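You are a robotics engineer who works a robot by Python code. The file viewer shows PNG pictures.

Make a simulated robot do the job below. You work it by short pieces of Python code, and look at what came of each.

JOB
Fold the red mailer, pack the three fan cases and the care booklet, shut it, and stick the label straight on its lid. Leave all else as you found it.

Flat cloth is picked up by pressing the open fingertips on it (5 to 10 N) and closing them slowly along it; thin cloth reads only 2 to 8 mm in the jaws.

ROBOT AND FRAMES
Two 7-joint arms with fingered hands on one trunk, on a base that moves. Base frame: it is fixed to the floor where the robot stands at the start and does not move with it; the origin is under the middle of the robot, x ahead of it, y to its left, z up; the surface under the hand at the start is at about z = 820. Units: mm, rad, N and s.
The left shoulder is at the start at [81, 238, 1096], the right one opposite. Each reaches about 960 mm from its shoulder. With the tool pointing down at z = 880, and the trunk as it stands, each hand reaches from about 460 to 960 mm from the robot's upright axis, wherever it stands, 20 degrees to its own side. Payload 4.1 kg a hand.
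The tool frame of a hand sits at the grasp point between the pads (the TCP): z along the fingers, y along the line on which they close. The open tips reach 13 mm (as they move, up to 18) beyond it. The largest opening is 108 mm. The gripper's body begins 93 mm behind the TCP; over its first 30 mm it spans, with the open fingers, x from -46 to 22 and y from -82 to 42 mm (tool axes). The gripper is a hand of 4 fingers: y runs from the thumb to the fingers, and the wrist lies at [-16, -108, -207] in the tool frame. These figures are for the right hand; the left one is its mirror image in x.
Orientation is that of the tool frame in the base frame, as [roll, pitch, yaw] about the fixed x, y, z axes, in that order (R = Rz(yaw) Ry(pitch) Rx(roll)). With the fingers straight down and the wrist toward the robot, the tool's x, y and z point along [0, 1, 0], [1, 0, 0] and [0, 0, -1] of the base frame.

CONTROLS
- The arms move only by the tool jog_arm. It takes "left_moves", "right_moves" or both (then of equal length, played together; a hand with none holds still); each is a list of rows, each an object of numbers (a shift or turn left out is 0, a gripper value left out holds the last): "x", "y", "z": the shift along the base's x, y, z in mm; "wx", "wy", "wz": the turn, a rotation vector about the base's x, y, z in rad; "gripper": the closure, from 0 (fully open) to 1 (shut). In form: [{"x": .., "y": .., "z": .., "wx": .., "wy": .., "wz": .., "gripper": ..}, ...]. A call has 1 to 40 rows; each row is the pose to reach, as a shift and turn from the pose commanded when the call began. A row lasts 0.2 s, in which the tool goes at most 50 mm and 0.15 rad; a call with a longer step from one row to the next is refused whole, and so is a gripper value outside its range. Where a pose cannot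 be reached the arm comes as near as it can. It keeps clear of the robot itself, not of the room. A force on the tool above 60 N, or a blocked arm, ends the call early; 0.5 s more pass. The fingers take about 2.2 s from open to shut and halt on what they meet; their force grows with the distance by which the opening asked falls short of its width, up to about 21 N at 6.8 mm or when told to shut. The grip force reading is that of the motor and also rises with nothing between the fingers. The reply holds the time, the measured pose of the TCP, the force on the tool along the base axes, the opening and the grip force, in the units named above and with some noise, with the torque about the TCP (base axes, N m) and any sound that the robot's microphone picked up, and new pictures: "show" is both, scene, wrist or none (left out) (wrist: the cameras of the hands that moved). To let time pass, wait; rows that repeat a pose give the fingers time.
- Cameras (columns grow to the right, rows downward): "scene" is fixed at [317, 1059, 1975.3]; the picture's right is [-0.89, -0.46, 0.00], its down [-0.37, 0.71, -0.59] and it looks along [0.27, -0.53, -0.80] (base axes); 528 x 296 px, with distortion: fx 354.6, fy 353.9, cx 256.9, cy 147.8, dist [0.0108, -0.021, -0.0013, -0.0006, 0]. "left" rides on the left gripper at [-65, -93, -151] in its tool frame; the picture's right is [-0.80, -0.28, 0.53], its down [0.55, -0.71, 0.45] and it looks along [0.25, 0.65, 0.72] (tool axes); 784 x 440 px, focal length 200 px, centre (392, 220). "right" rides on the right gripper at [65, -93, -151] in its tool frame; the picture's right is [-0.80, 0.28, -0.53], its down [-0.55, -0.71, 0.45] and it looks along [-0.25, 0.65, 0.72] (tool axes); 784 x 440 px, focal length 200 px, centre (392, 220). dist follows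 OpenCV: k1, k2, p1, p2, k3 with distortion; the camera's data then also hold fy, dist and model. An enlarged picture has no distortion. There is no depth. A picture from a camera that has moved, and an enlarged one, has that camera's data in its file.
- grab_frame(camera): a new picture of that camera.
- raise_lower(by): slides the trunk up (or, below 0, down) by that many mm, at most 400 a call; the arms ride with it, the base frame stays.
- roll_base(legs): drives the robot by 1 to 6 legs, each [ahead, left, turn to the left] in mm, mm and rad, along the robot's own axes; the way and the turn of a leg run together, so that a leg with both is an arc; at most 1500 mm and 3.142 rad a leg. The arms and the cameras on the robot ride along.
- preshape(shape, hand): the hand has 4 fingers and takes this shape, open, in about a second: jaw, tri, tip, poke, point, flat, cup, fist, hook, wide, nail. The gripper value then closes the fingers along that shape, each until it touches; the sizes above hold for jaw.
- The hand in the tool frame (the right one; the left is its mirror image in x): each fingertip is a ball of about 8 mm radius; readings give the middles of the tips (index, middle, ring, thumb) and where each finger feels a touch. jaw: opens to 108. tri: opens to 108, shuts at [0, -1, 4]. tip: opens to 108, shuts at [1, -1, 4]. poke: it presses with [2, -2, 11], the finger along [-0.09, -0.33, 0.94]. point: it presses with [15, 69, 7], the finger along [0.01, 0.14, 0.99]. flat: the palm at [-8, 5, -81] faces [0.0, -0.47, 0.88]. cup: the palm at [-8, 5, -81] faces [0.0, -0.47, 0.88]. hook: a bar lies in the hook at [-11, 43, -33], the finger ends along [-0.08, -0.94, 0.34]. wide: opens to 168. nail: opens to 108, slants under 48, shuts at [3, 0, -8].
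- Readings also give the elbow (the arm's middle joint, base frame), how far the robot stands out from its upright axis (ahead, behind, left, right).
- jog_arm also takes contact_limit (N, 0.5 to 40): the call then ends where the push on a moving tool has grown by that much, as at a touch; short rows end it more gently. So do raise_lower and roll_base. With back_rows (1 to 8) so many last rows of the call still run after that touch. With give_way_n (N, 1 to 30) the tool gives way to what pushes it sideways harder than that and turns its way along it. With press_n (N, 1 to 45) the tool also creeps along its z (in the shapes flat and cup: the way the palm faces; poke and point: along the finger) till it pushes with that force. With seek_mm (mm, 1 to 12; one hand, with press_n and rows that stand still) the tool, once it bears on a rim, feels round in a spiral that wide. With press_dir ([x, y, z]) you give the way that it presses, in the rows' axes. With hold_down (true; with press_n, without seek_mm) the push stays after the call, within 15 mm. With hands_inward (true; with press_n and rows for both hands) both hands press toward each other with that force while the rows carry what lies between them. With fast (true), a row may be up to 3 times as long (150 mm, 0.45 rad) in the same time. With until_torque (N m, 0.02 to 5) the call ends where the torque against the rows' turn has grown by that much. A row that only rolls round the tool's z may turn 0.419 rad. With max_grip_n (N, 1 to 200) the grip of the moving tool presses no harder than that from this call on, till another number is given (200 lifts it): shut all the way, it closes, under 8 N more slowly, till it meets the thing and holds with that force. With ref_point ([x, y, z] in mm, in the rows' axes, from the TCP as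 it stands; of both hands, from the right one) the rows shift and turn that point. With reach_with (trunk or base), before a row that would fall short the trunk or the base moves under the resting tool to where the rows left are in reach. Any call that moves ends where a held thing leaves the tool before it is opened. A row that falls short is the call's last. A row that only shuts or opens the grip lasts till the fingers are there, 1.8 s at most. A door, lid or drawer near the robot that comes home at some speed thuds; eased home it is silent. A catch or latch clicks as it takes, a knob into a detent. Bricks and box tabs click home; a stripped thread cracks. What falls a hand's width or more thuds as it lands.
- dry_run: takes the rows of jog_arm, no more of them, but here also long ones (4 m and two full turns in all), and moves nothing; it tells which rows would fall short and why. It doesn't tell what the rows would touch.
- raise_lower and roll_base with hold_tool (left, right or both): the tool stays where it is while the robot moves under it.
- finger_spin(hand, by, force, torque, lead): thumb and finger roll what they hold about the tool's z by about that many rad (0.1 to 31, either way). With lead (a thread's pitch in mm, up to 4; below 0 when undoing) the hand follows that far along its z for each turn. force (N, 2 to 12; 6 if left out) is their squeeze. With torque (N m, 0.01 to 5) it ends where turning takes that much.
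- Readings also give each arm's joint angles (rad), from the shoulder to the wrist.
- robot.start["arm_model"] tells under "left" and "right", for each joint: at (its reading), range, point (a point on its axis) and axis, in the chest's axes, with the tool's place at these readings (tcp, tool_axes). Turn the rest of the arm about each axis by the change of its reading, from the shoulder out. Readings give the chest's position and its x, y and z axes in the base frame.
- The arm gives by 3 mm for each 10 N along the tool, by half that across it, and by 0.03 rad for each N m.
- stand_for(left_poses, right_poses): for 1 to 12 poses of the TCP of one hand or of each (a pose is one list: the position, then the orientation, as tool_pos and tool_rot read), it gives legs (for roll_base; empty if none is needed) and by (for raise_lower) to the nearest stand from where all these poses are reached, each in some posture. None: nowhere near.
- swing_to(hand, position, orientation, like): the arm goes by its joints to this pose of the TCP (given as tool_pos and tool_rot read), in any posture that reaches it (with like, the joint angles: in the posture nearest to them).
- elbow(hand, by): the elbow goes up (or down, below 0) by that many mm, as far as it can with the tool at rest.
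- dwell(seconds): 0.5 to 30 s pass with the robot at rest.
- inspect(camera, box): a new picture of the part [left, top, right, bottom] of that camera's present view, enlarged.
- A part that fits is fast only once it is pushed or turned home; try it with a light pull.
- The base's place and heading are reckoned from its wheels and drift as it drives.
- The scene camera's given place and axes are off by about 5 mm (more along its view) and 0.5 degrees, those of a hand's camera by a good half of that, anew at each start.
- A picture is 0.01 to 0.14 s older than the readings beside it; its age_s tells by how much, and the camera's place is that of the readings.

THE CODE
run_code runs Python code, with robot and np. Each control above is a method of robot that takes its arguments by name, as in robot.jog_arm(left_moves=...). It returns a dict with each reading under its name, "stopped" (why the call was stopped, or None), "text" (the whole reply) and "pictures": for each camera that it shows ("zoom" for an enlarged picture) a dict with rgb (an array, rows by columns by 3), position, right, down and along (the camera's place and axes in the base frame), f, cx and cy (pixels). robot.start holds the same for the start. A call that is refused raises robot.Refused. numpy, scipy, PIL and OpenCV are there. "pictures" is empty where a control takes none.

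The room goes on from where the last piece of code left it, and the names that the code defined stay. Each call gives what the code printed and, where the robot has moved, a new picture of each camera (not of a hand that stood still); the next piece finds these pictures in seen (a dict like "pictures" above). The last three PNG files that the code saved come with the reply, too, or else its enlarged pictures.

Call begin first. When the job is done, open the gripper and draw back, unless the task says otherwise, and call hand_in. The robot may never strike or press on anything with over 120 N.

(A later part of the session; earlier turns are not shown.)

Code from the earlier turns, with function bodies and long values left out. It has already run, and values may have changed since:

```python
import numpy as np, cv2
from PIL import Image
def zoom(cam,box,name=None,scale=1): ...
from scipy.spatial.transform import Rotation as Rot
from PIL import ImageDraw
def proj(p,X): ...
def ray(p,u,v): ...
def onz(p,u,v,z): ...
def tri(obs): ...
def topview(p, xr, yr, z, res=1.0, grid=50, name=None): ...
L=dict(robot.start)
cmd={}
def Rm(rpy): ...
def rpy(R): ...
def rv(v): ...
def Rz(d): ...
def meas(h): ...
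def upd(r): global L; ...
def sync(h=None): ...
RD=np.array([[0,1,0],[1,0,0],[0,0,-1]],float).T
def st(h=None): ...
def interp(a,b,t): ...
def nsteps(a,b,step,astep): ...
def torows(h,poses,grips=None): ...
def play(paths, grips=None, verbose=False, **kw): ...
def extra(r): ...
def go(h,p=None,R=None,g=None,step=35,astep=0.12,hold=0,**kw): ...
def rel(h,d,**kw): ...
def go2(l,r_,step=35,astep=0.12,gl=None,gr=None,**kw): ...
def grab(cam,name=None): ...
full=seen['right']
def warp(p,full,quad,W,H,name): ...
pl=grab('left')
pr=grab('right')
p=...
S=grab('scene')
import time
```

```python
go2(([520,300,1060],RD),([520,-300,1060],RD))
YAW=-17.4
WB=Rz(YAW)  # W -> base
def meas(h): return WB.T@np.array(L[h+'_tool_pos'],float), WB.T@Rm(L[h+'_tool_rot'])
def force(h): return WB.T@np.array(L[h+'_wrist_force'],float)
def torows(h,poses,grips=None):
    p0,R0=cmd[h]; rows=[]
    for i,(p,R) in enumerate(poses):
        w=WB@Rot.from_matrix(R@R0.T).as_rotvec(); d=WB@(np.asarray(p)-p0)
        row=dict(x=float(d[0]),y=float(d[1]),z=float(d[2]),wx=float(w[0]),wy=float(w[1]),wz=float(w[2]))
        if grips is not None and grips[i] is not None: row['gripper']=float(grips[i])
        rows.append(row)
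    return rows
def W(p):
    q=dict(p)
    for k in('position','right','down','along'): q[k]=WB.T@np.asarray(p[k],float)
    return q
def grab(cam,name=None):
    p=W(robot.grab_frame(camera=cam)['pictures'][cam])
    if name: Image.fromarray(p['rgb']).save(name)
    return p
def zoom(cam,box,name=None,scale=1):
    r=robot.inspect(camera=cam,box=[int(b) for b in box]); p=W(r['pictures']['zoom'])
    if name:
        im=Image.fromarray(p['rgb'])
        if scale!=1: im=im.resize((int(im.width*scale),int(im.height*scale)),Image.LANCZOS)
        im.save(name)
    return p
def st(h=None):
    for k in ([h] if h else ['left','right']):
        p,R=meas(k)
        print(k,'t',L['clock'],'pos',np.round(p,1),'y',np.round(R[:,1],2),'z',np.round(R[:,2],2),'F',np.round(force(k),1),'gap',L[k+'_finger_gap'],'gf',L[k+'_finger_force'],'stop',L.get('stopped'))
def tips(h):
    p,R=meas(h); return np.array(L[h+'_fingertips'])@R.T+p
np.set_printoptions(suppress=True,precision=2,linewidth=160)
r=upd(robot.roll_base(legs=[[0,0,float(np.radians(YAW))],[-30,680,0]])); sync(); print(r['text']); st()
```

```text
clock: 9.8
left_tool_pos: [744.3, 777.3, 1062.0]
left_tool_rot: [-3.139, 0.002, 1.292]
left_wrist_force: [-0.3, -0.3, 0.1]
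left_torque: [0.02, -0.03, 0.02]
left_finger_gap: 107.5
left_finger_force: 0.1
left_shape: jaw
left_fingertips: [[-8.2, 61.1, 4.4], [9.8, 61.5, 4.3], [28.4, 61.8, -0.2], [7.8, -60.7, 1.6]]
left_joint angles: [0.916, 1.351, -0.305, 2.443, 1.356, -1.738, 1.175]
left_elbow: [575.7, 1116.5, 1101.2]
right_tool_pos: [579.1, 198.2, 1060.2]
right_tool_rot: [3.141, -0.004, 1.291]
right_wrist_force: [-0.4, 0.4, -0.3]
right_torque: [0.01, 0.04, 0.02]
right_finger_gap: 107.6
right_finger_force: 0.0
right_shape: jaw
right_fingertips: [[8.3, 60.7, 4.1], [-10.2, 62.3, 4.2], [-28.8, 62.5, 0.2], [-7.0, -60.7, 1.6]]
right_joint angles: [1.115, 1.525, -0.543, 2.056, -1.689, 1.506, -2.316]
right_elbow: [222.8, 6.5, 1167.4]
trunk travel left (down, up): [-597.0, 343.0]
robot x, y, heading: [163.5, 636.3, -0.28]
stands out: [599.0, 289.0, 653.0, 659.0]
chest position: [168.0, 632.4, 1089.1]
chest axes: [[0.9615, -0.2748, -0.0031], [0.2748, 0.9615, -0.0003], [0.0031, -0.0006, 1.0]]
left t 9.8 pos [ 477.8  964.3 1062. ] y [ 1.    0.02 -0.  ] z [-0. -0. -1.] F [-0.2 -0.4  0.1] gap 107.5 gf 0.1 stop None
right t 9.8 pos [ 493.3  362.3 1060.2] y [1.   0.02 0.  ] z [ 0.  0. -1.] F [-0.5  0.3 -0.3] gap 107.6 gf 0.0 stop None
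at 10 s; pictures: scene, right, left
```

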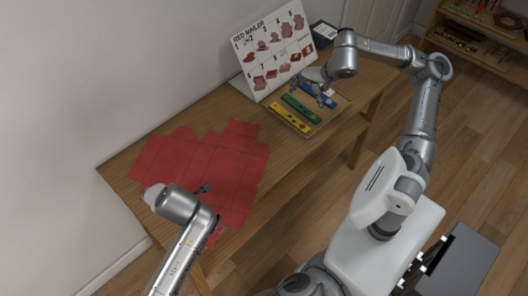

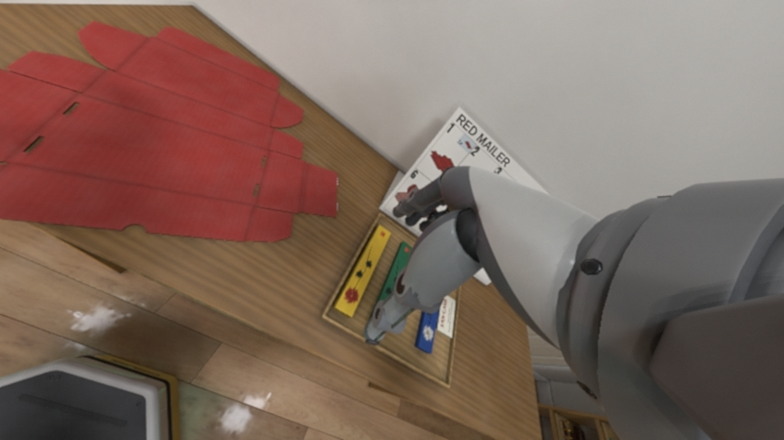

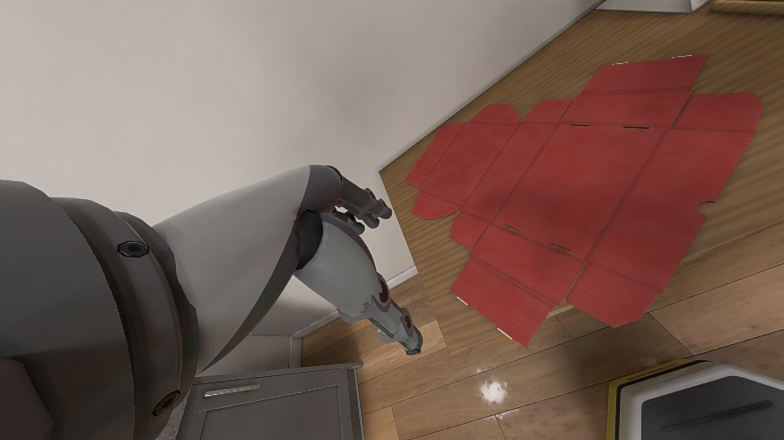

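```python
def hires(cam,xr,yr,z,res=0.6,grid=50,name=None,tile=200):
    full=grab(cam); H,Wd=full['rgb'].shape[:2]
    xs=np.arange(xr[1],xr[0],-res); ys=np.arange(yr[1],yr[0],-res)
    Y,X=np.meshgrid(ys,xs); P=np.stack([X,Y,np.full_like(X,z)],-1)
    uv=proj(full,P); ok=(uv[...,0]>=0)&(uv[...,0]<Wd)&(uv[...,1]>=0)&(uv[...,1]<H)
    out=np.zeros(P.shape,np.uint8); done=np.zeros(ok.shape,bool)
    u0,u1,v0,v1=uv[...,0][ok].min(),uv[...,0][ok].max(),uv[...,1][ok].min(),uv[...,1][ok].max()
    tw=tile; th=int(tile*H/Wd)
    for a in np.arange(u0-4,u1,tw-10):
        for b in np.arange(v0-4,v1,th-10):
            a_=int(np.clip(a,0,Wd-tw)); b_=int(np.clip(b,0,H-th))
            m=ok&~done&(uv[...,0]>=a_)&(uv[...,0]<a_+tw)&(uv[...,1]>=b_)&(uv[...,1]<b_+th)
            if m.sum()<20: continue
            p=zoom(cam,[a_,b_,a_+tw,b_+th]); w=proj(p,P).astype(np.float32)
            m=~done&(w[...,0]>=1)&(w[...,0]<Wd-2)&(w[...,1]>=1)&(w[...,1]<H-2)
            im=cv2.remap(p['rgb'],w[...,0],w[...,1],cv2.INTER_CUBIC); out[m]=im[m]; done|=m
    I=Image.fromarray(out); d=ImageDraw.Draw(I)
    if grid:
        for x in range(int(np.ceil(xr[0]/grid)*grid),int(xr[1]),grid):
            v=(xr[1]-x)/res; d.text((2,v-5),str(x),fill=(255,255,0))
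            for y in range(int(np.ceil(yr[0]/grid)*grid),int(yr[1]),grid):
                u=(yr[1]-y)/res; d.line([(u-2,v),(u+2,v)],fill=(0,255,255)); d.line([(u,v-2),(u,v+2)],fill=(0,255,255))
        for y in range(int(np.ceil(yr[0]/grid)*grid),int(yr[1]),grid):
            u=(yr[1]-y)/res; d.text((u-8,2),str(y),fill=(255,255,0))
    if name: I.save(name)
    return I
t0=time.time()
hires('left',(350,1000),(320,1050),821.5,0.6,50,'a.png')
hires('right',(350,1000),(320,1050),821.5,0.6,50,'b.png')
print(time.time()-t0,L['clock'])
```

```text
31.56728219985962 9.8
at 10 s; pictures: a.png, b.png
```

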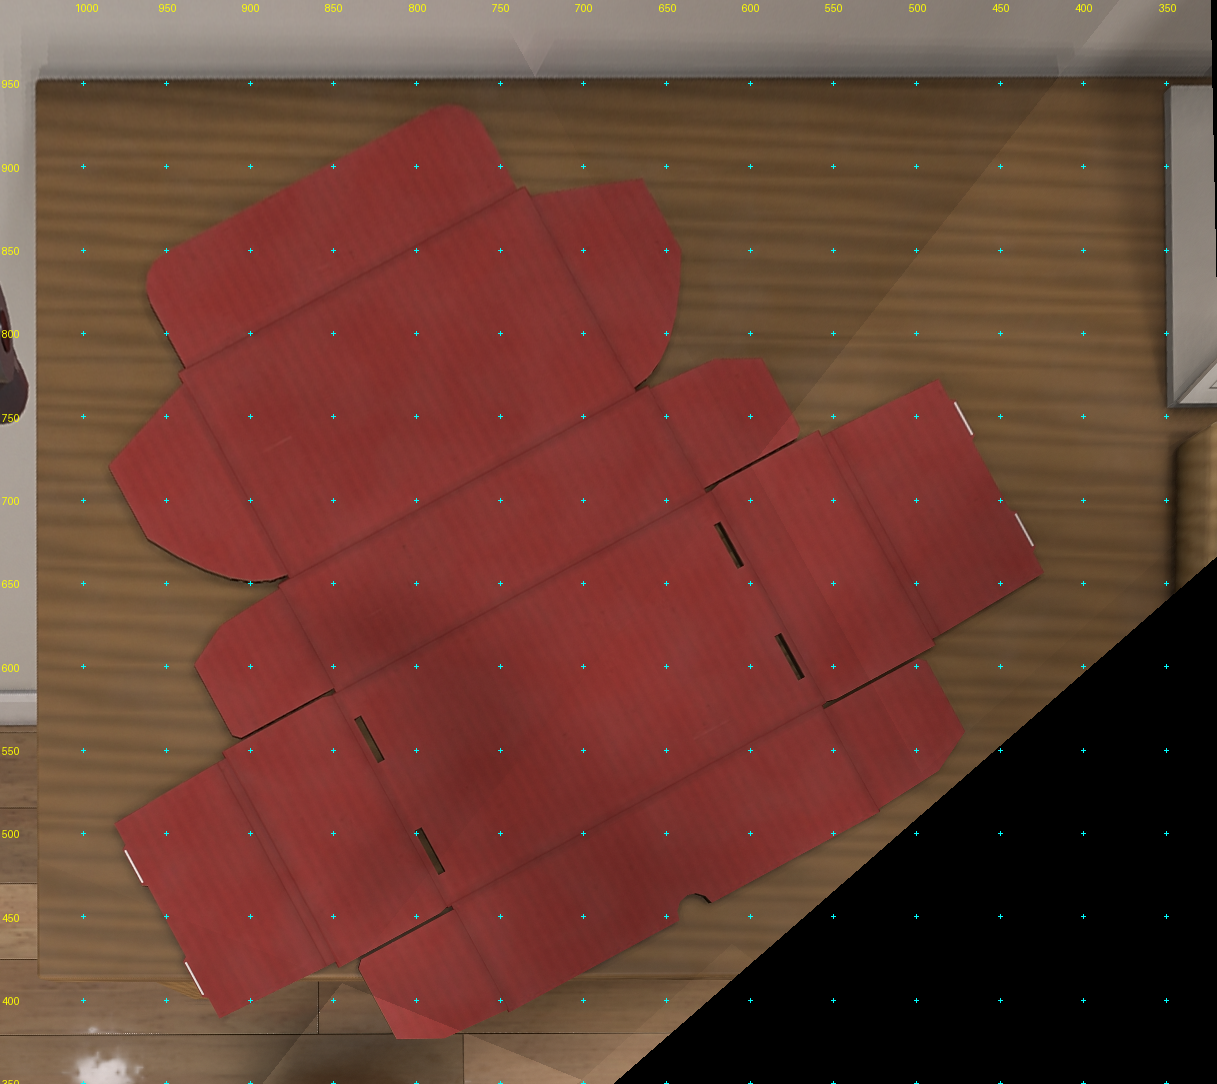

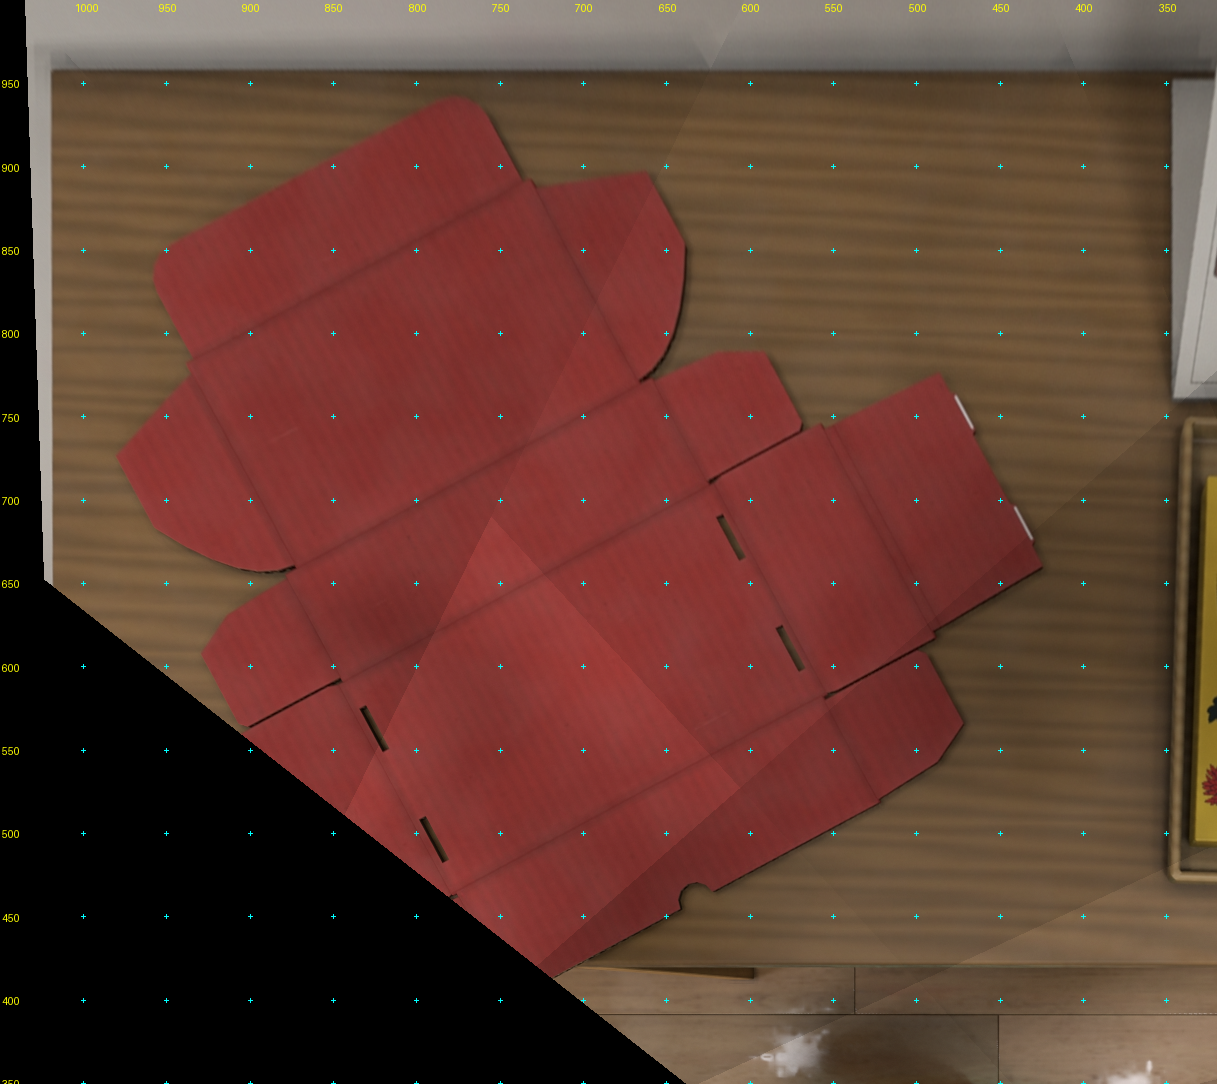

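```python
go('right',[560,640,960],RD)
def zoomat(cam,X,half,name=None,scale=1):
    full=grab(cam); u,v=proj(full,X); H,Wd=full['rgb'].shape[:2]
    d=(np.asarray(X)-full['position'])@full['along']; hv=max(half*full['f']/d,H/12); hu=hv*Wd/H
    hu=min(hu,Wd/2); hv=min(hv,H/2)
    u=np.clip(u,hu,Wd-hu); v=np.clip(v,hv,H-hv)
    return zoom(cam,[u-hu,v-hv,u+hu,v+hv],name,scale)
def view(p,X,half,size=500,up=(0,0,1)):
    # upright virtual view looking at X
    o=np.asarray(p['position']); a=np.asarray(X,float)-o; D=np.linalg.norm(a); a/=D
    r=np.cross(a,up); r/=np.linalg.norm(r); d=np.cross(a,r)
    w,h=(size,size) if np.isscalar(size) else size
    f=h/2/half*D
    U,V=np.meshgrid(np.arange(w)-w/2,np.arange(h)-h/2)
    P=o+(a+U[...,None]/f*r+V[...,None]/f*d)*500
    uv=proj(p,P).astype(np.float32)
    return dict(position=o,right=r,down=d,along=a,f=f,cx=w/2,cy=h/2,rgb=cv2.remap(p['rgb'],uv[...,0],uv[...,1],cv2.INTER_CUBIC))
def look(cam,X,half,name=None,size=(900,640),up=(0,0,1)):
    full=grab(cam); v0=view(full,X,half,size,up); H,Wd=full['rgb'].shape[:2]
    w,h=v0['rgb'].shape[1::-1]
    c=[proj(full,(lambda o,d:o+500*d)(*ray(v0,a,b))) for a in(0,w/2,w) for b in(0,h/2,h)]; c=np.array(c); c=c[c[:,0]>-9000]
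    box=[max(0,c[:,0].min()),max(0,c[:,1].min()),min(Wd,c[:,0].max()+1),min(H,c[:,1].max()+1)]
    if box[2]-box[0]>8 and box[3]-box[1]>8:
        try:
            v0=view(zoom(cam,box),X,half,size,up)
        except robot.Refused as e: print(e)
    if name: Image.fromarray(v0['rgb']).save(name)
    return v0
ims=[]
for s in ['poke','point','flat','hook','nail','tip']:
    upd(robot.preshape(shape=s,hand='right')); print(s,L['right_fingertips'],L['right_finger_gap'])
    v=look('left',meas('right')[0]+[0,0,70],125,size=(440,440)); I=Image.fromarray(v['rgb']); ImageDraw.Draw(I).text((5,5),s,fill=(255,255,0)); ims.append(np.array(I))
Image.fromarray(np.vstack([np.hstack(ims[:3]),np.hstack(ims[3:])])).save('a.png')
```

```text
poke [[1.4, 6.1, 5.1], [-10.3, -4.0, -46.5], [-27.5, -7.7, -54.2], [6.8, 0.5, -43.2]] 0.0
point [[14.5, 65.1, 2.4], [-10.5, -8.9, -56.0], [-27.4, -12.3, -60.3], [11.5, 35.5, -27.7]] 0.0
flat [[11.9, 100.6, -22.9], [-11.1, 112.2, -17.9], [-34.9, 97.1, -18.2], [14.1, 53.4, -29.7]] 0.0
hook [[9.5, 52.4, -10.5], [-10.8, 43.4, -8.9], [-30.9, 36.0, -16.4], [12.9, 48.6, -23.9]] 40.0
nail [[0.4, 60.9, 3.2], [-10.0, -2.5, -47.2], [-27.0, -6.5, -57.1], [-7.4, -58.2, 2.8]] 100.0
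tip [[0.4, 60.9, 3.2], [-10.0, -3.6, -50.1], [-27.0, -7.1, -60.6], [-6.9, -60.7, 1.6]] 99.4
at 20 s; pictures: scene, right, a.png
```

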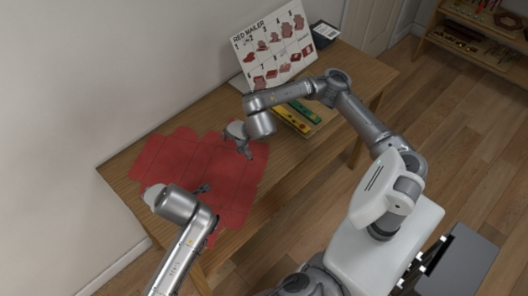

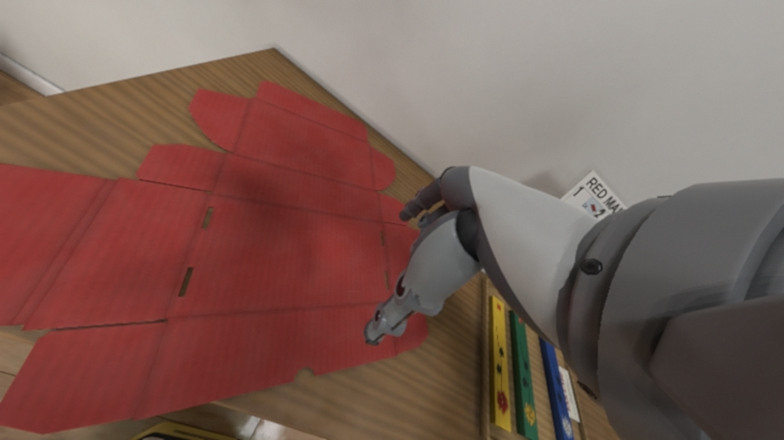

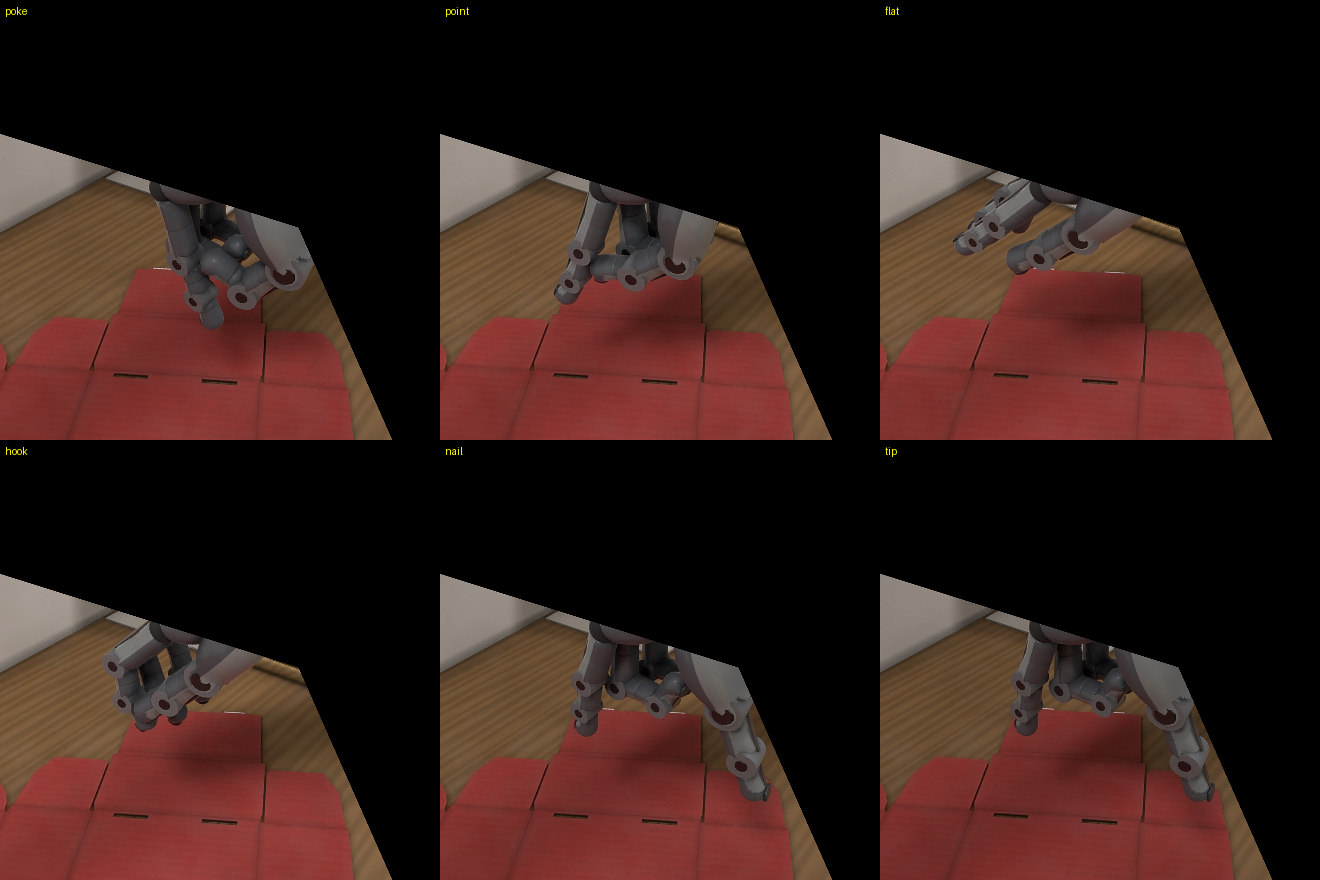

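```python
go('left',[630,900,900],RD)
go('right',[560,640,960],RD)
upd(robot.preshape(shape='nail',hand='right'))
def grip(h,g,n=1,**kw): return play({h:[cmd[h]]*n},{h:[g]*n},**kw)
ims=[]
for g in [0.3,0.5,0.6,0.7,0.85,1.0]:
    grip('right',g,2); print(g,L['right_fingertips'],L['right_finger_gap'])
    v=look('left',meas('right')[0]+[0,0,25],65,size=(440,440)); I=Image.fromarray(v['rgb']); ImageDraw.Draw(I).text((5,5),str(g),fill=(255,255,0)); ims.append(np.array(I))
Image.fromarray(np.vstack([np.hstack(ims[:3]),np.hstack(ims[3:])])).save('a.png')
```

```text
0.3 [[0.3, 46.6, 5.0], [-10.1, -4.2, -51.1], [-27.0, -7.1, -60.6], [-4.8, -45.9, 3.2]] 79.1
0.5 [[0.6, 32.6, -3.0], [-9.2, -5.2, -52.0], [-27.0, -7.1, -60.6], [-1.4, -33.1, -5.7]] 54.0
0.6 [[1.8, 29.0, -8.1], [-9.0, -4.3, -50.1], [-27.2, -7.6, -59.9], [-0.7, -30.5, -8.3]] 43.0
0.7 [[1.3, 24.4, -8.4], [-9.0, -4.3, -50.1], [-27.2, -7.6, -59.9], [-0.2, -24.1, -7.7]] 32.7
0.85 [[1.4, 16.3, -7.2], [-9.0, -4.3, -50.1], [-27.1, -7.6, -58.9], [1.4, -17.1, -9.1]] 16.9
1.0 [[4.0, 5.9, -7.7], [-8.7, -3.3, -56.0], [-27.1, -6.9, -64.2], [3.0, -3.7, -10.3]] 0.0
at 34 s; pictures: scene, right, left, a.png
```

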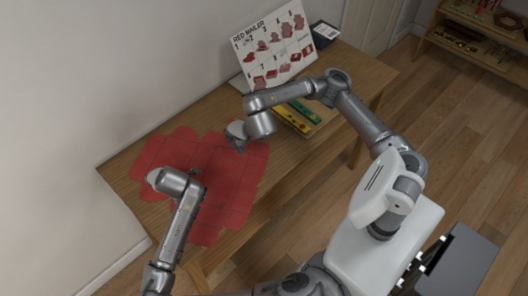

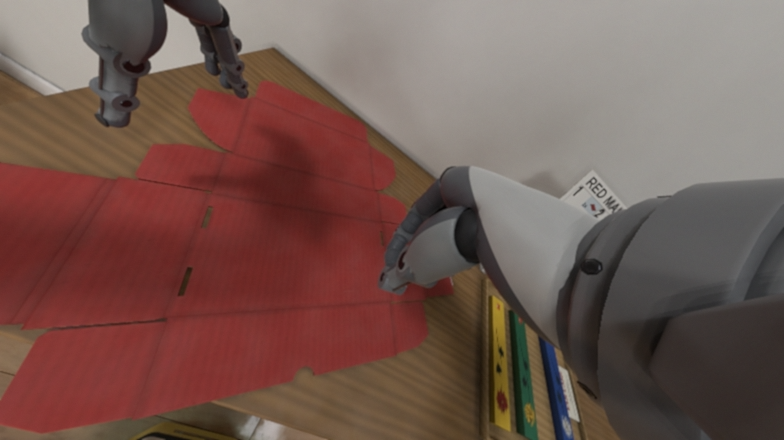

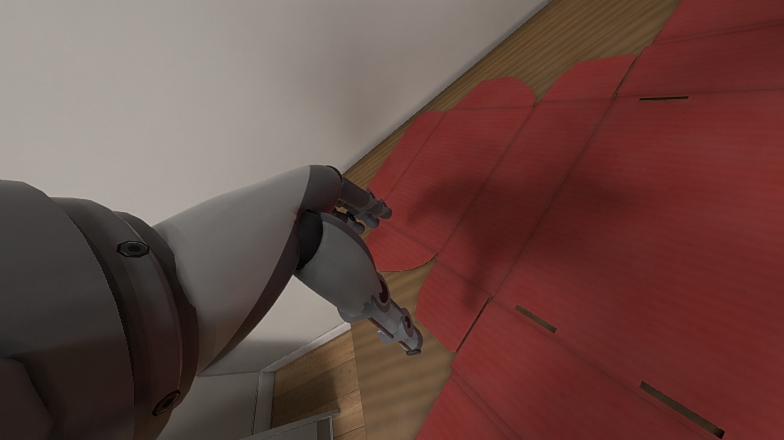

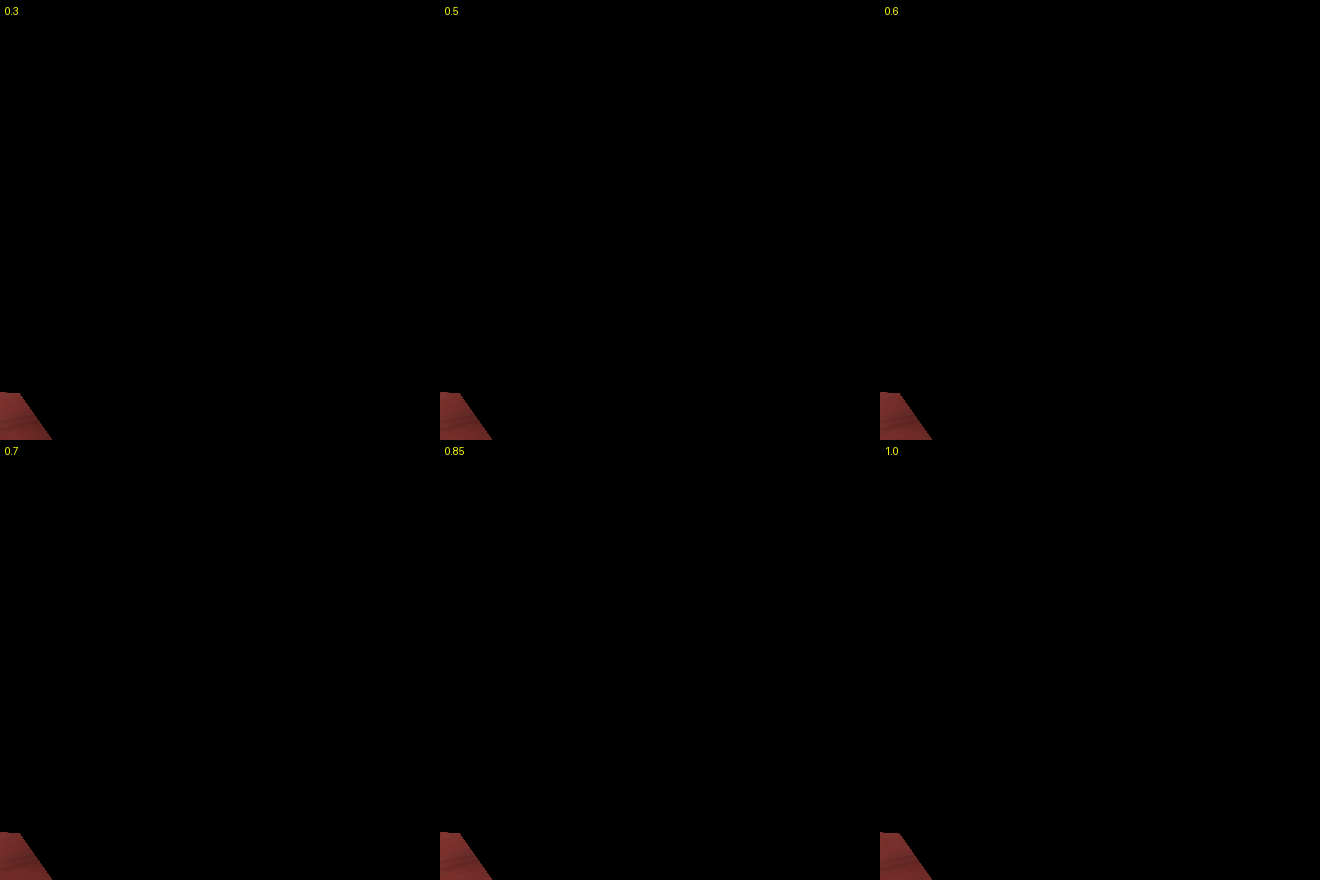

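```python
go('left',[640,860,980],RD)
go('right',[640,640,920],Rz(60)@RD)
upd(robot.preshape(shape='nail',hand='left'))
ims=[]
for g in [0.3,0.5,0.6,0.7,0.85,1.0]:
    grip('left',g,2); print(g,L['left_fingertips'],L['left_finger_gap'])
    v=look('right',meas('left')[0]+[0,0,25],65,size=(440,440)); I=Image.fromarray(v['rgb']); ImageDraw.Draw(I).text((5,5),str(g),fill=(255,255,0)); ims.append(np.array(I))
Image.fromarray(np.vstack([np.hstack(ims[:3]),np.hstack(ims[3:])])).save('a.png')
```

```text
!! right off by 16.5
   >> right hand out of reach, approached as far as the arm can: row 8 (row 8: joint 7 at its end (1 is at the shoulder); short by 6.0 mm and 0.07 rad) | right joints allow a turn about the tool's z of: [6.283, 0.0]
0.3 [[0.9, 45.7, 4.1], [9.9, -4.1, -51.6], [26.8, -7.7, -58.5], [4.4, -45.0, 3.2]] 75.5
0.5 [[-0.7, 34.7, -5.0], [9.9, -4.1, -51.6], [27.0, -8.0, -59.6], [2.0, -35.0, -6.1]] 54.2
0.6 [[-0.4, 29.0, -7.6], [9.9, -4.1, -51.6], [27.0, -8.0, -59.6], [0.7, -29.9, -9.0]] 42.9
0.7 [[-1.2, 24.3, -8.0], [9.8, -4.6, -51.5], [27.0, -8.0, -59.6], [0.5, -23.8, -8.3]] 31.1
0.85 [[-2.1, 15.9, -6.6], [9.4, -4.3, -50.6], [27.0, -8.0, -59.6], [-1.4, -17.4, -9.3]] 18.0
1.0 [[-4.9, 4.5, -8.5], [8.6, -4.1, -56.7], [27.0, -7.1, -64.4], [-2.5, -5.0, -9.8]] 0.0
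at 48 s; pictures: scene, right, left, a.png
```

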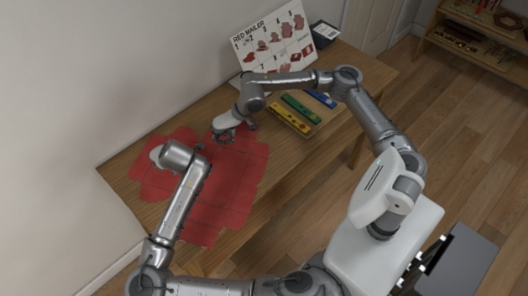

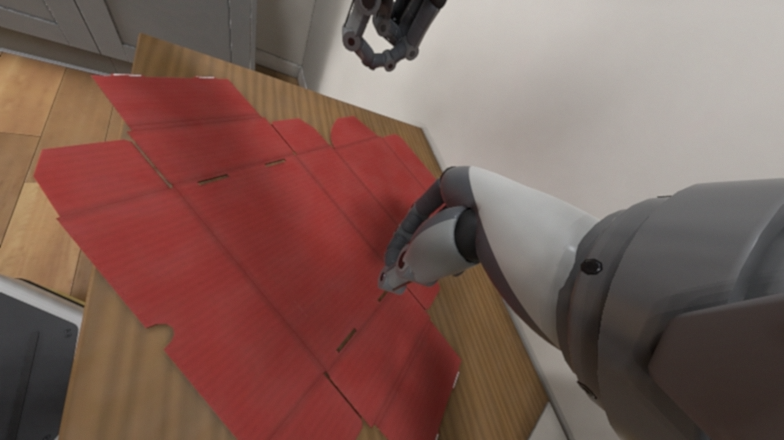

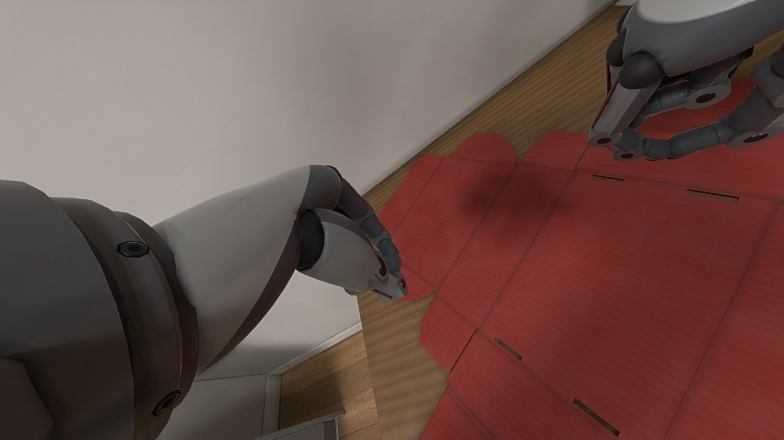

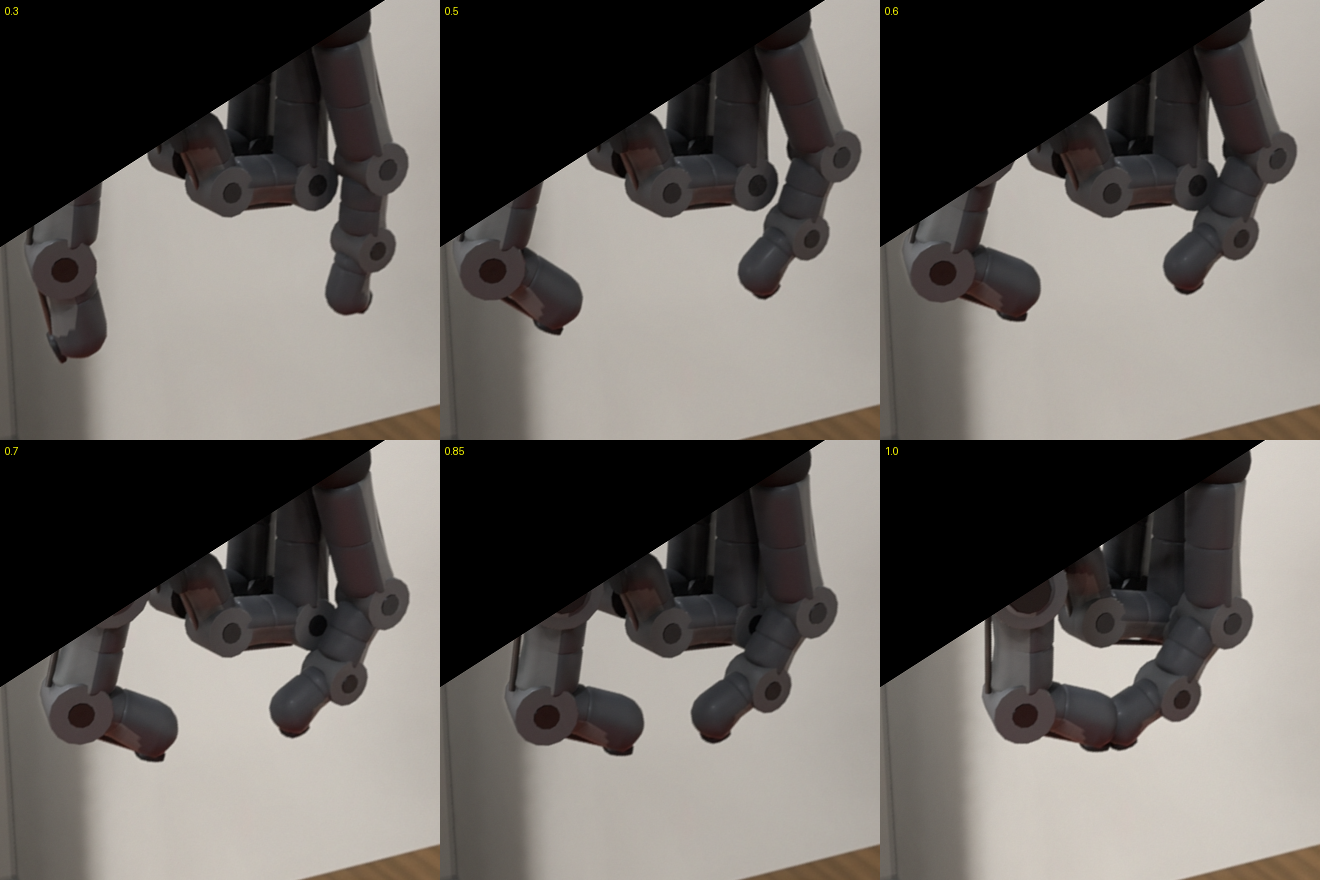

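```python
go2(([500,960,1080],RD),([470,400,1100],RD))
print(L['right_joint angles'],L['left_joint angles'])
AM=robot.start['arm_model']
def chest():
    return WB.T@np.array(L['chest position']), WB.T@np.array(L['chest axes']).T
def fk(h,q,ch=None):
    m=AM[h]; pts=np.array(m['point'],float); ax=np.array(m['axis'],float)
    R=np.eye(3); t=np.zeros(3); out=[]; axs=[]
    for i in range(7):
        p=R@pts[i]+t; a=R@ax[i]; a/=np.linalg.norm(a); out.append(p); axs.append(a)
        Q=rv(a*(q[i]-m['at'][i])); R=Q@R; t=Q@(t-p)+p
    tcp=R@np.array(m['tcp'])+t; Rt=R@np.array(m['tool_axes']).T
    c,C=ch or chest()
    return C@tcp+c, C@Rt, np.array(out)@C.T+c, np.array(axs)@C.T
for h in('left','right'):
    f=fk(h,L[h+'_joint angles']); print(h,f[0],meas(h)[0]); print(f[2])
q=list(L['right_joint angles']); q2=q[:4]+[q[4]+np.pi,-q[5],q[6]+np.pi]; print(q2,fk('right',q2)[0],fk('right',q2)[1])
```

```text
[1.564, 1.548, -0.941, 2.098, -1.593, 1.499, -2.159] [1.014, 1.33, -0.377, 2.363, 1.363, -1.73, 1.122]
left [ 496.23  958.56 1082.25] [ 499.84  959.16 1079.6 ]
[[  34.01  819.41 1090.38]
 [  50.63  890.4  1100.28]
 [  98.26  994.98 1099.66]
 [ 233.57 1227.95 1115.37]
 [ 285.79 1146.2  1167.7 ]
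 [ 387.52  974.2  1289.03]
 [ 420.74  974.32 1245.2 ]]
right [ 466.68  399.99 1099.51] [ 470.79  401.14 1098.4 ]
[[  42.36  488.21 1089.88]
 [  65.73  421.52 1110.5 ]
 [ 104.81  318.3  1142.32]
 [ 219.86   91.14 1231.84]
 [ 292.42  161.1  1276.49]
 [ 358.12  383.51 1306.22]
 [ 391.22  383.58 1262.37]]
[1.564, 1.548, -0.941, 2.098, 1.5485926535897931, -1.499, 0.9825926535897933] [ 553.27  327.39 1165.04] [[ 0.  1.  0.]
 [ 1. -0.  0.]
 [ 0.  0. -1.]]
at 51 s; pictures: scene, right, left
```

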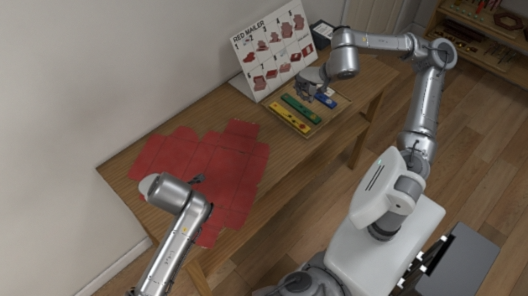

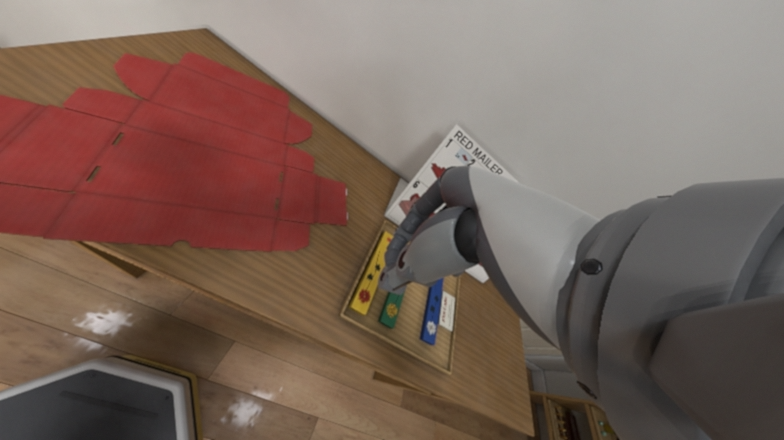

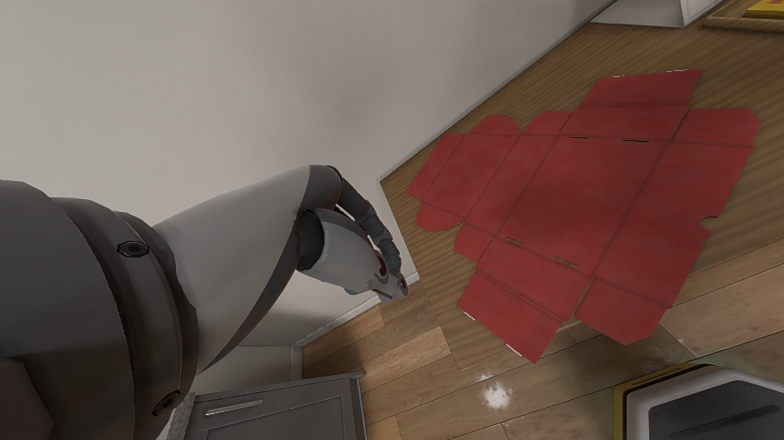

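```python
from scipy.optimize import least_squares
def ik(h,p,R,q0,wq=0.5,ch=None):
    rng=np.array(AM[h]['range']); q0=np.clip(q0,rng[:,0]+1e-3,rng[:,1]-1e-3)
    def f(q):
        P,Q,_,_=fk(h,q,ch); return np.r_[P-p,300*Rot.from_matrix(Q@R.T).as_rotvec(),wq*(q-q0)]
    s=least_squares(f,q0,bounds=(rng[:,0],rng[:,1])); return s.x,np.linalg.norm(s.fun[:6])
def swing(h,p,R,like=None):
    kw={} if like is None else dict(like=[float(a) for a in like])
    r=upd(robot.swing_to(hand=h,position=(WB@np.array(p,float)).tolist(),orientation=rpy(WB@R),**kw)); sync(h); print(extra(r)); return r
qq,e=ik('right',np.array([500,400,1120.]),RD,np.array(L['left_joint angles'])); print(qq,e)
swing('right',[500,400,1120],RD,qq); st(); print(L['right_joint angles'])
```

```text
[ 1.19  1.27 -0.42  2.36  1.44 -1.86  1.25] 0.0004836237807727541

left t 56.1 pos [ 500.5  961.3 1080.3] y [ 1. -0. -0.] z [-0.  0. -1.] F [-0.6  0.3  0.2] gap 0.0 gf 21.1 stop None
right t 56.1 pos [ 499.3  399.  1119.6] y [ 1. -0. -0.] z [-0.  0. -1.] F [0.8 0.  0.4] gap 0.0 gf 20.8 stop None
[1.204, 1.295, -0.424, 2.361, 1.456, -1.847, 1.257]
at 56 s; pictures: scene, right
```

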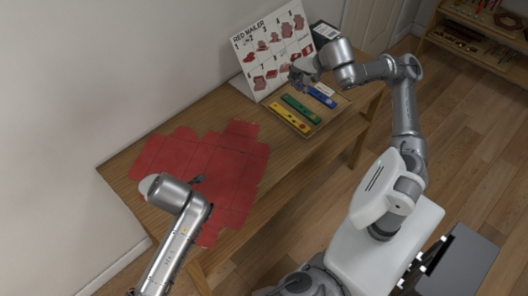

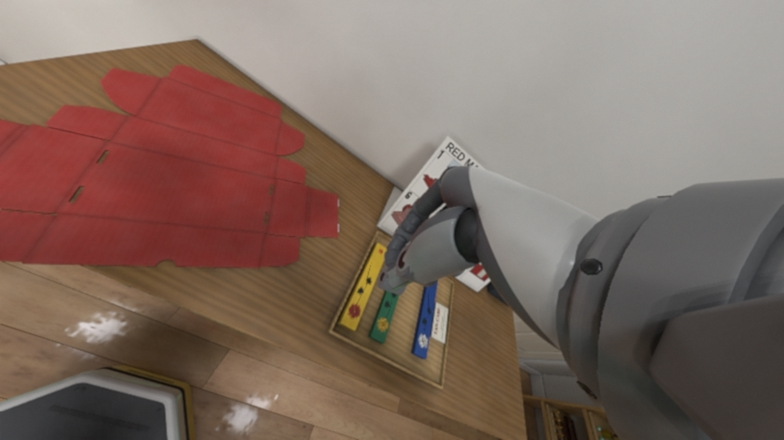

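```python
LMpx=[(115,823),(220,1018),(939,379),(1043,574),(965,730),(110,467),(643,179),(195,665),(762,359),(693,902),(369,738),(430,850),(729,545),(790,656),(397,1039),(455,110),(150,275)]
LM=np.array([[1000-0.6*v,1050-0.6*u,821.5] for u,v in LMpx])
def redness(im):
    f=cv2.GaussianBlur(im.astype(np.float32),(0,0),1.0); 
    s=(f[...,0]-f[...,1]-0.5*np.abs(f[...,1]-f[...,2]))/(f.sum(-1)+30)
    return np.clip((s-0.08)/0.16,0,1).astype(np.float32)
def patch(p,X,half,res=0.25):
    n=int(half/res); g=np.arange(n,-n-1,-1)*res
    Y,Xx=np.meshgrid(X[1]+g,X[0]+g); P=np.stack([Xx,Y,np.full_like(Y,X[2])],-1)
    uv=proj(p,P).astype(np.float32); H,Wd=p['rgb'].shape[:2]
    ok=uv[...,0].min()>0 and uv[...,0].max()<Wd and uv[...,1].min()>0 and uv[...,1].max()<H
    return cv2.remap(p['rgb'],uv[...,0],uv[...,1],cv2.INTER_CUBIC),ok
REF={}
for i,X in enumerate(LM):
    p=zoomat('left',X,50); im,ok=patch(p,X,18); 
    if ok: REF[i]=im
print(REF.keys())
Image.fromarray(np.vstack([np.hstack(list(REF.values())[:8]),np.hstack([np.repeat((redness(a)*255).astype(np.uint8)[...,None],3,2) for a in list(REF.values())[:8]])])).save('a.png')
OBS=[]
def observe(cam,search=12):
    full=grab(cam); H,Wd=full['rgb'].shape[:2]; n=0; out=[]
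    for i in REF:
        X=LM[i]; u,v=proj(full,X)
        if not(15<u<Wd-15 and 15<v<H-15): continue
        p=zoomat(cam,X,45+search); im,ok=patch(p,X,18+search)
        if not ok: continue
        M=cv2.matchTemplate(redness(im),redness(REF[i]),cv2.TM_CCOEFF_NORMED); _,sc,_,(a,b)=cv2.minMaxLoc(M)
        if sc<(0.7 if 10<=i<=13 else 0.93): continue
        Xo=X+[search-b*0.25,search-a*0.25,0]
        d=Xo-p['position']; dc=np.array([d@p['right'],d@p['down'],d@p['along']])
        OBS.append(dict(cam=cam,i=i,view=len(VIEWS),pos=p['position'],A=np.array([p['right'],p['down'],p['along']]),dc=dc/dc[2])); out.append((i,np.round(Xo-X,1)[:2].tolist()))
    VIEWS.append(cam); print(cam,out)
VIEWS=[]
observe('left'); observe('right'); observe('scene',30)
```

```text
dict_keys([0, 1, 2, 3, 5, 6, 7, 8, 9, 10, 11, 12, 13, 14, 15, 16])
left [(0, [0.0, 0.0]), (1, [0.0, 0.0]), (2, [0.0, 0.0]), (3, [0.0, 0.0]), (5, [0.0, 0.0]), (6, [0.0, 0.0]), (7, [0.0, 0.0]), (8, [0.0, 0.0]), (9, [0.0, 0.0]), (10, [0.0, 0.0]), (11, [0.0, 0.0]), (12, [0.0, 0.0]), (13, [0.0, 0.0]), (14, [0.0, 0.0]), (15, [0.0, 0.0]), (16, [0.0, 0.0])]
right [(2, [4.2, -0.2]), (3, [4.5, 0.8]), (5, [5.2, -4.8]), (6, [4.2, -2.0]), (7, [6.0, -4.5]), (8, [4.2, -1.2]), (9, [7.0, -1.2]), (10, [6.2, -3.8]), (11, [7.0, -3.2]), (12, [4.8, -1.5]), (13, [5.2, -1.0]), (15, [4.2, -2.8]), (16, [5.0, -4.2])]
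scene [(1, [6.0, -14.5]), (2, [5.2, -20.8]), (3, [4.0, -20.0]), (6, [6.2, -21.0]), (8, [5.8, -20.2]), (9, [4.0, -15.2]), (11, [4.8, -15.5]), (12, [4.5, -18.5]), (13, [4.0, -18.0]), (14, [5.2, -14.5]), (15, [6.8, -20.5]), (16, [6.2, -18.8])]
at 56 s; pictures: a.png
```

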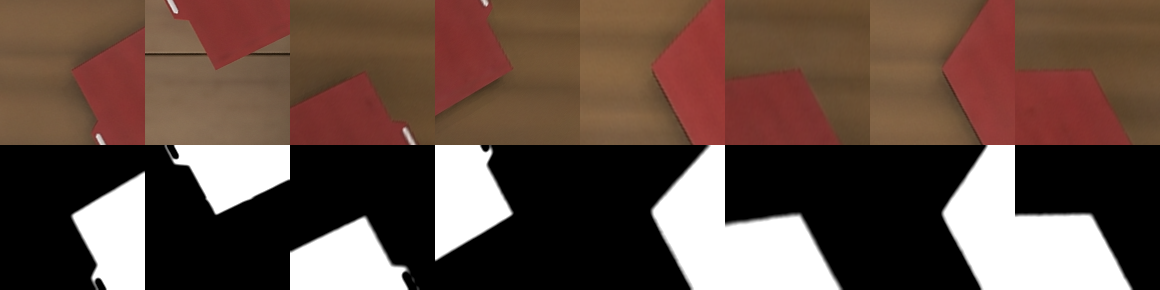

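```python
views=[(([560,950,950],Rz(-50)@RD),([520,450,950],Rz(50)@RD)),
       (([700,930,1000],Rz(-95)@RD),([680,520,1000],Rz(90)@RD)),
       (([520,860,980],Rz(20)@RD),([500,520,980],Rz(-15)@RD)),
       (([600,900,1120],Rz(-30)@rv([0,0.35,0])@RD),([600,500,1120],Rz(30)@rv([0,0.35,0])@RD))]
for l,r_ in views:
    go2(l,r_); upd(robot.dwell(seconds=0.5)); observe('left'); observe('right')
st()
```

```text
left [(0, [1.2, 0.2]), (1, [0.2, -0.5]), (2, [3.0, -1.0]), (3, [2.5, -1.5]), (6, [3.8, -0.5]), (7, [2.2, 0.2]), (8, [3.2, -1.0]), (9, [1.5, -1.8]), (10, [2.0, -0.5]), (11, [1.5, -1.0]), (12, [3.0, -1.8]), (13, [2.8, -2.0]), (14, [0.5, -1.2])]
right [(0, [4.0, -3.0]), (1, [5.5, -2.0]), (5, [2.0, -3.0]), (7, [3.0, -2.5]), (9, [4.2, 1.2]), (10, [4.0, -1.0]), (11, [4.5, -0.5]), (12, [1.8, 1.0]), (13, [2.8, 1.8]), (14, [5.8, -0.2]), (15, [0.0, -0.8]), (16, [1.2, -2.5])]
left [(0, [0.5, 1.0]), (1, [0.0, 0.5]), (2, [2.8, 1.2]), (3, [2.0, 1.8]), (5, [1.8, 1.2]), (7, [1.2, 1.2]), (8, [-11.8, -7.0]), (9, [1.5, 1.2]), (10, [1.2, 1.0]), (11, [1.2, 1.0]), (12, [2.0, 1.2]), (13, [2.0, 1.5]), (14, [1.0, 0.8]), (16, [3.0, 1.5])]
right [(0, [3.5, -2.0]), (1, [5.5, -1.2]), (2, [0.0, 4.5]), (3, [1.5, 5.8]), (5, [0.8, -1.5]), (7, [2.0, -1.2]), (9, [4.8, 2.8]), (10, [3.8, -0.2]), (11, [4.8, 0.5]), (12, [1.5, 2.8]), (13, [2.2, 3.2]), (14, [6.0, 0.2])]
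left [(0, [-0.2, 0.0]), (2, [3.0, -4.2]), (5, [1.5, -0.2]), (6, [3.5, -2.5]), (7, [0.8, -0.5]), (8, [2.8, -3.0]), (10, [0.5, -1.2]), (11, [0.0, -1.5]), (12, [1.8, -2.8]), (13, [1.2, -3.0]), (15, [3.8, -1.5]), (16, [2.5, -0.2])]
right [(2, [2.5, 0.2]), (3, [3.2, 1.2]), (6, [1.5, -2.2]), (8, [2.2, -1.0]), (9, [5.8, -1.0]), (12, [3.2, -1.0]), (13, [3.8, -0.5]), (15, [1.2, -3.5])]
left [(0, [0.5, 0.2]), (1, [0.2, 0.0]), (2, [2.2, -0.2]), (3, [2.0, -0.5]), (6, [2.8, 0.0]), (7, [1.2, 0.5]), (8, [2.2, -0.2]), (9, [1.2, -0.2]), (10, [1.2, 0.0]), (11, [1.0, 0.0]), (12, [2.0, 0.2]), (13, [1.5, 0.0]), (14, [0.5, -0.2]), (15, [2.8, 0.2])]
right [(0, [5.0, -2.2]), (1, [6.5, -1.5]), (2, [-2.2, 12.0]), (3, [3.0, 4.0]), (5, [3.2, -1.8]), (6, [2.0, 0.8]), (7, [4.2, -1.5]), (8, [2.5, 1.8]), (9, [5.8, 1.8]), (10, [4.5, -0.8]), (11, [5.5, -0.2]), (12, [3.2, 1.8]), (13, [3.8, 2.2]), (14, [6.8, -0.2]), (15, [2.2, 0.0]), (16, [3.0, -1.2])]
left t 71.2 pos [ 599.1  899.6 1118.9] y [ 0.81 -0.47 -0.34] z [-0.3   0.17 -0.94] F [ 1.  -0.4 -1.2] gap 0.0 gf 21.0 stop None
right t 71.2 pos [ 601.4  501.  1119.9] y [ 0.81  0.47 -0.34] z [-0.3  -0.17 -0.94] F [-0.4  0.3  0.4] gap 0.0 gf 20.7 stop None
at 71 s; pictures: scene, right, left, 494_zoom.png, 496_zoom.png, 498_zoom.png
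```

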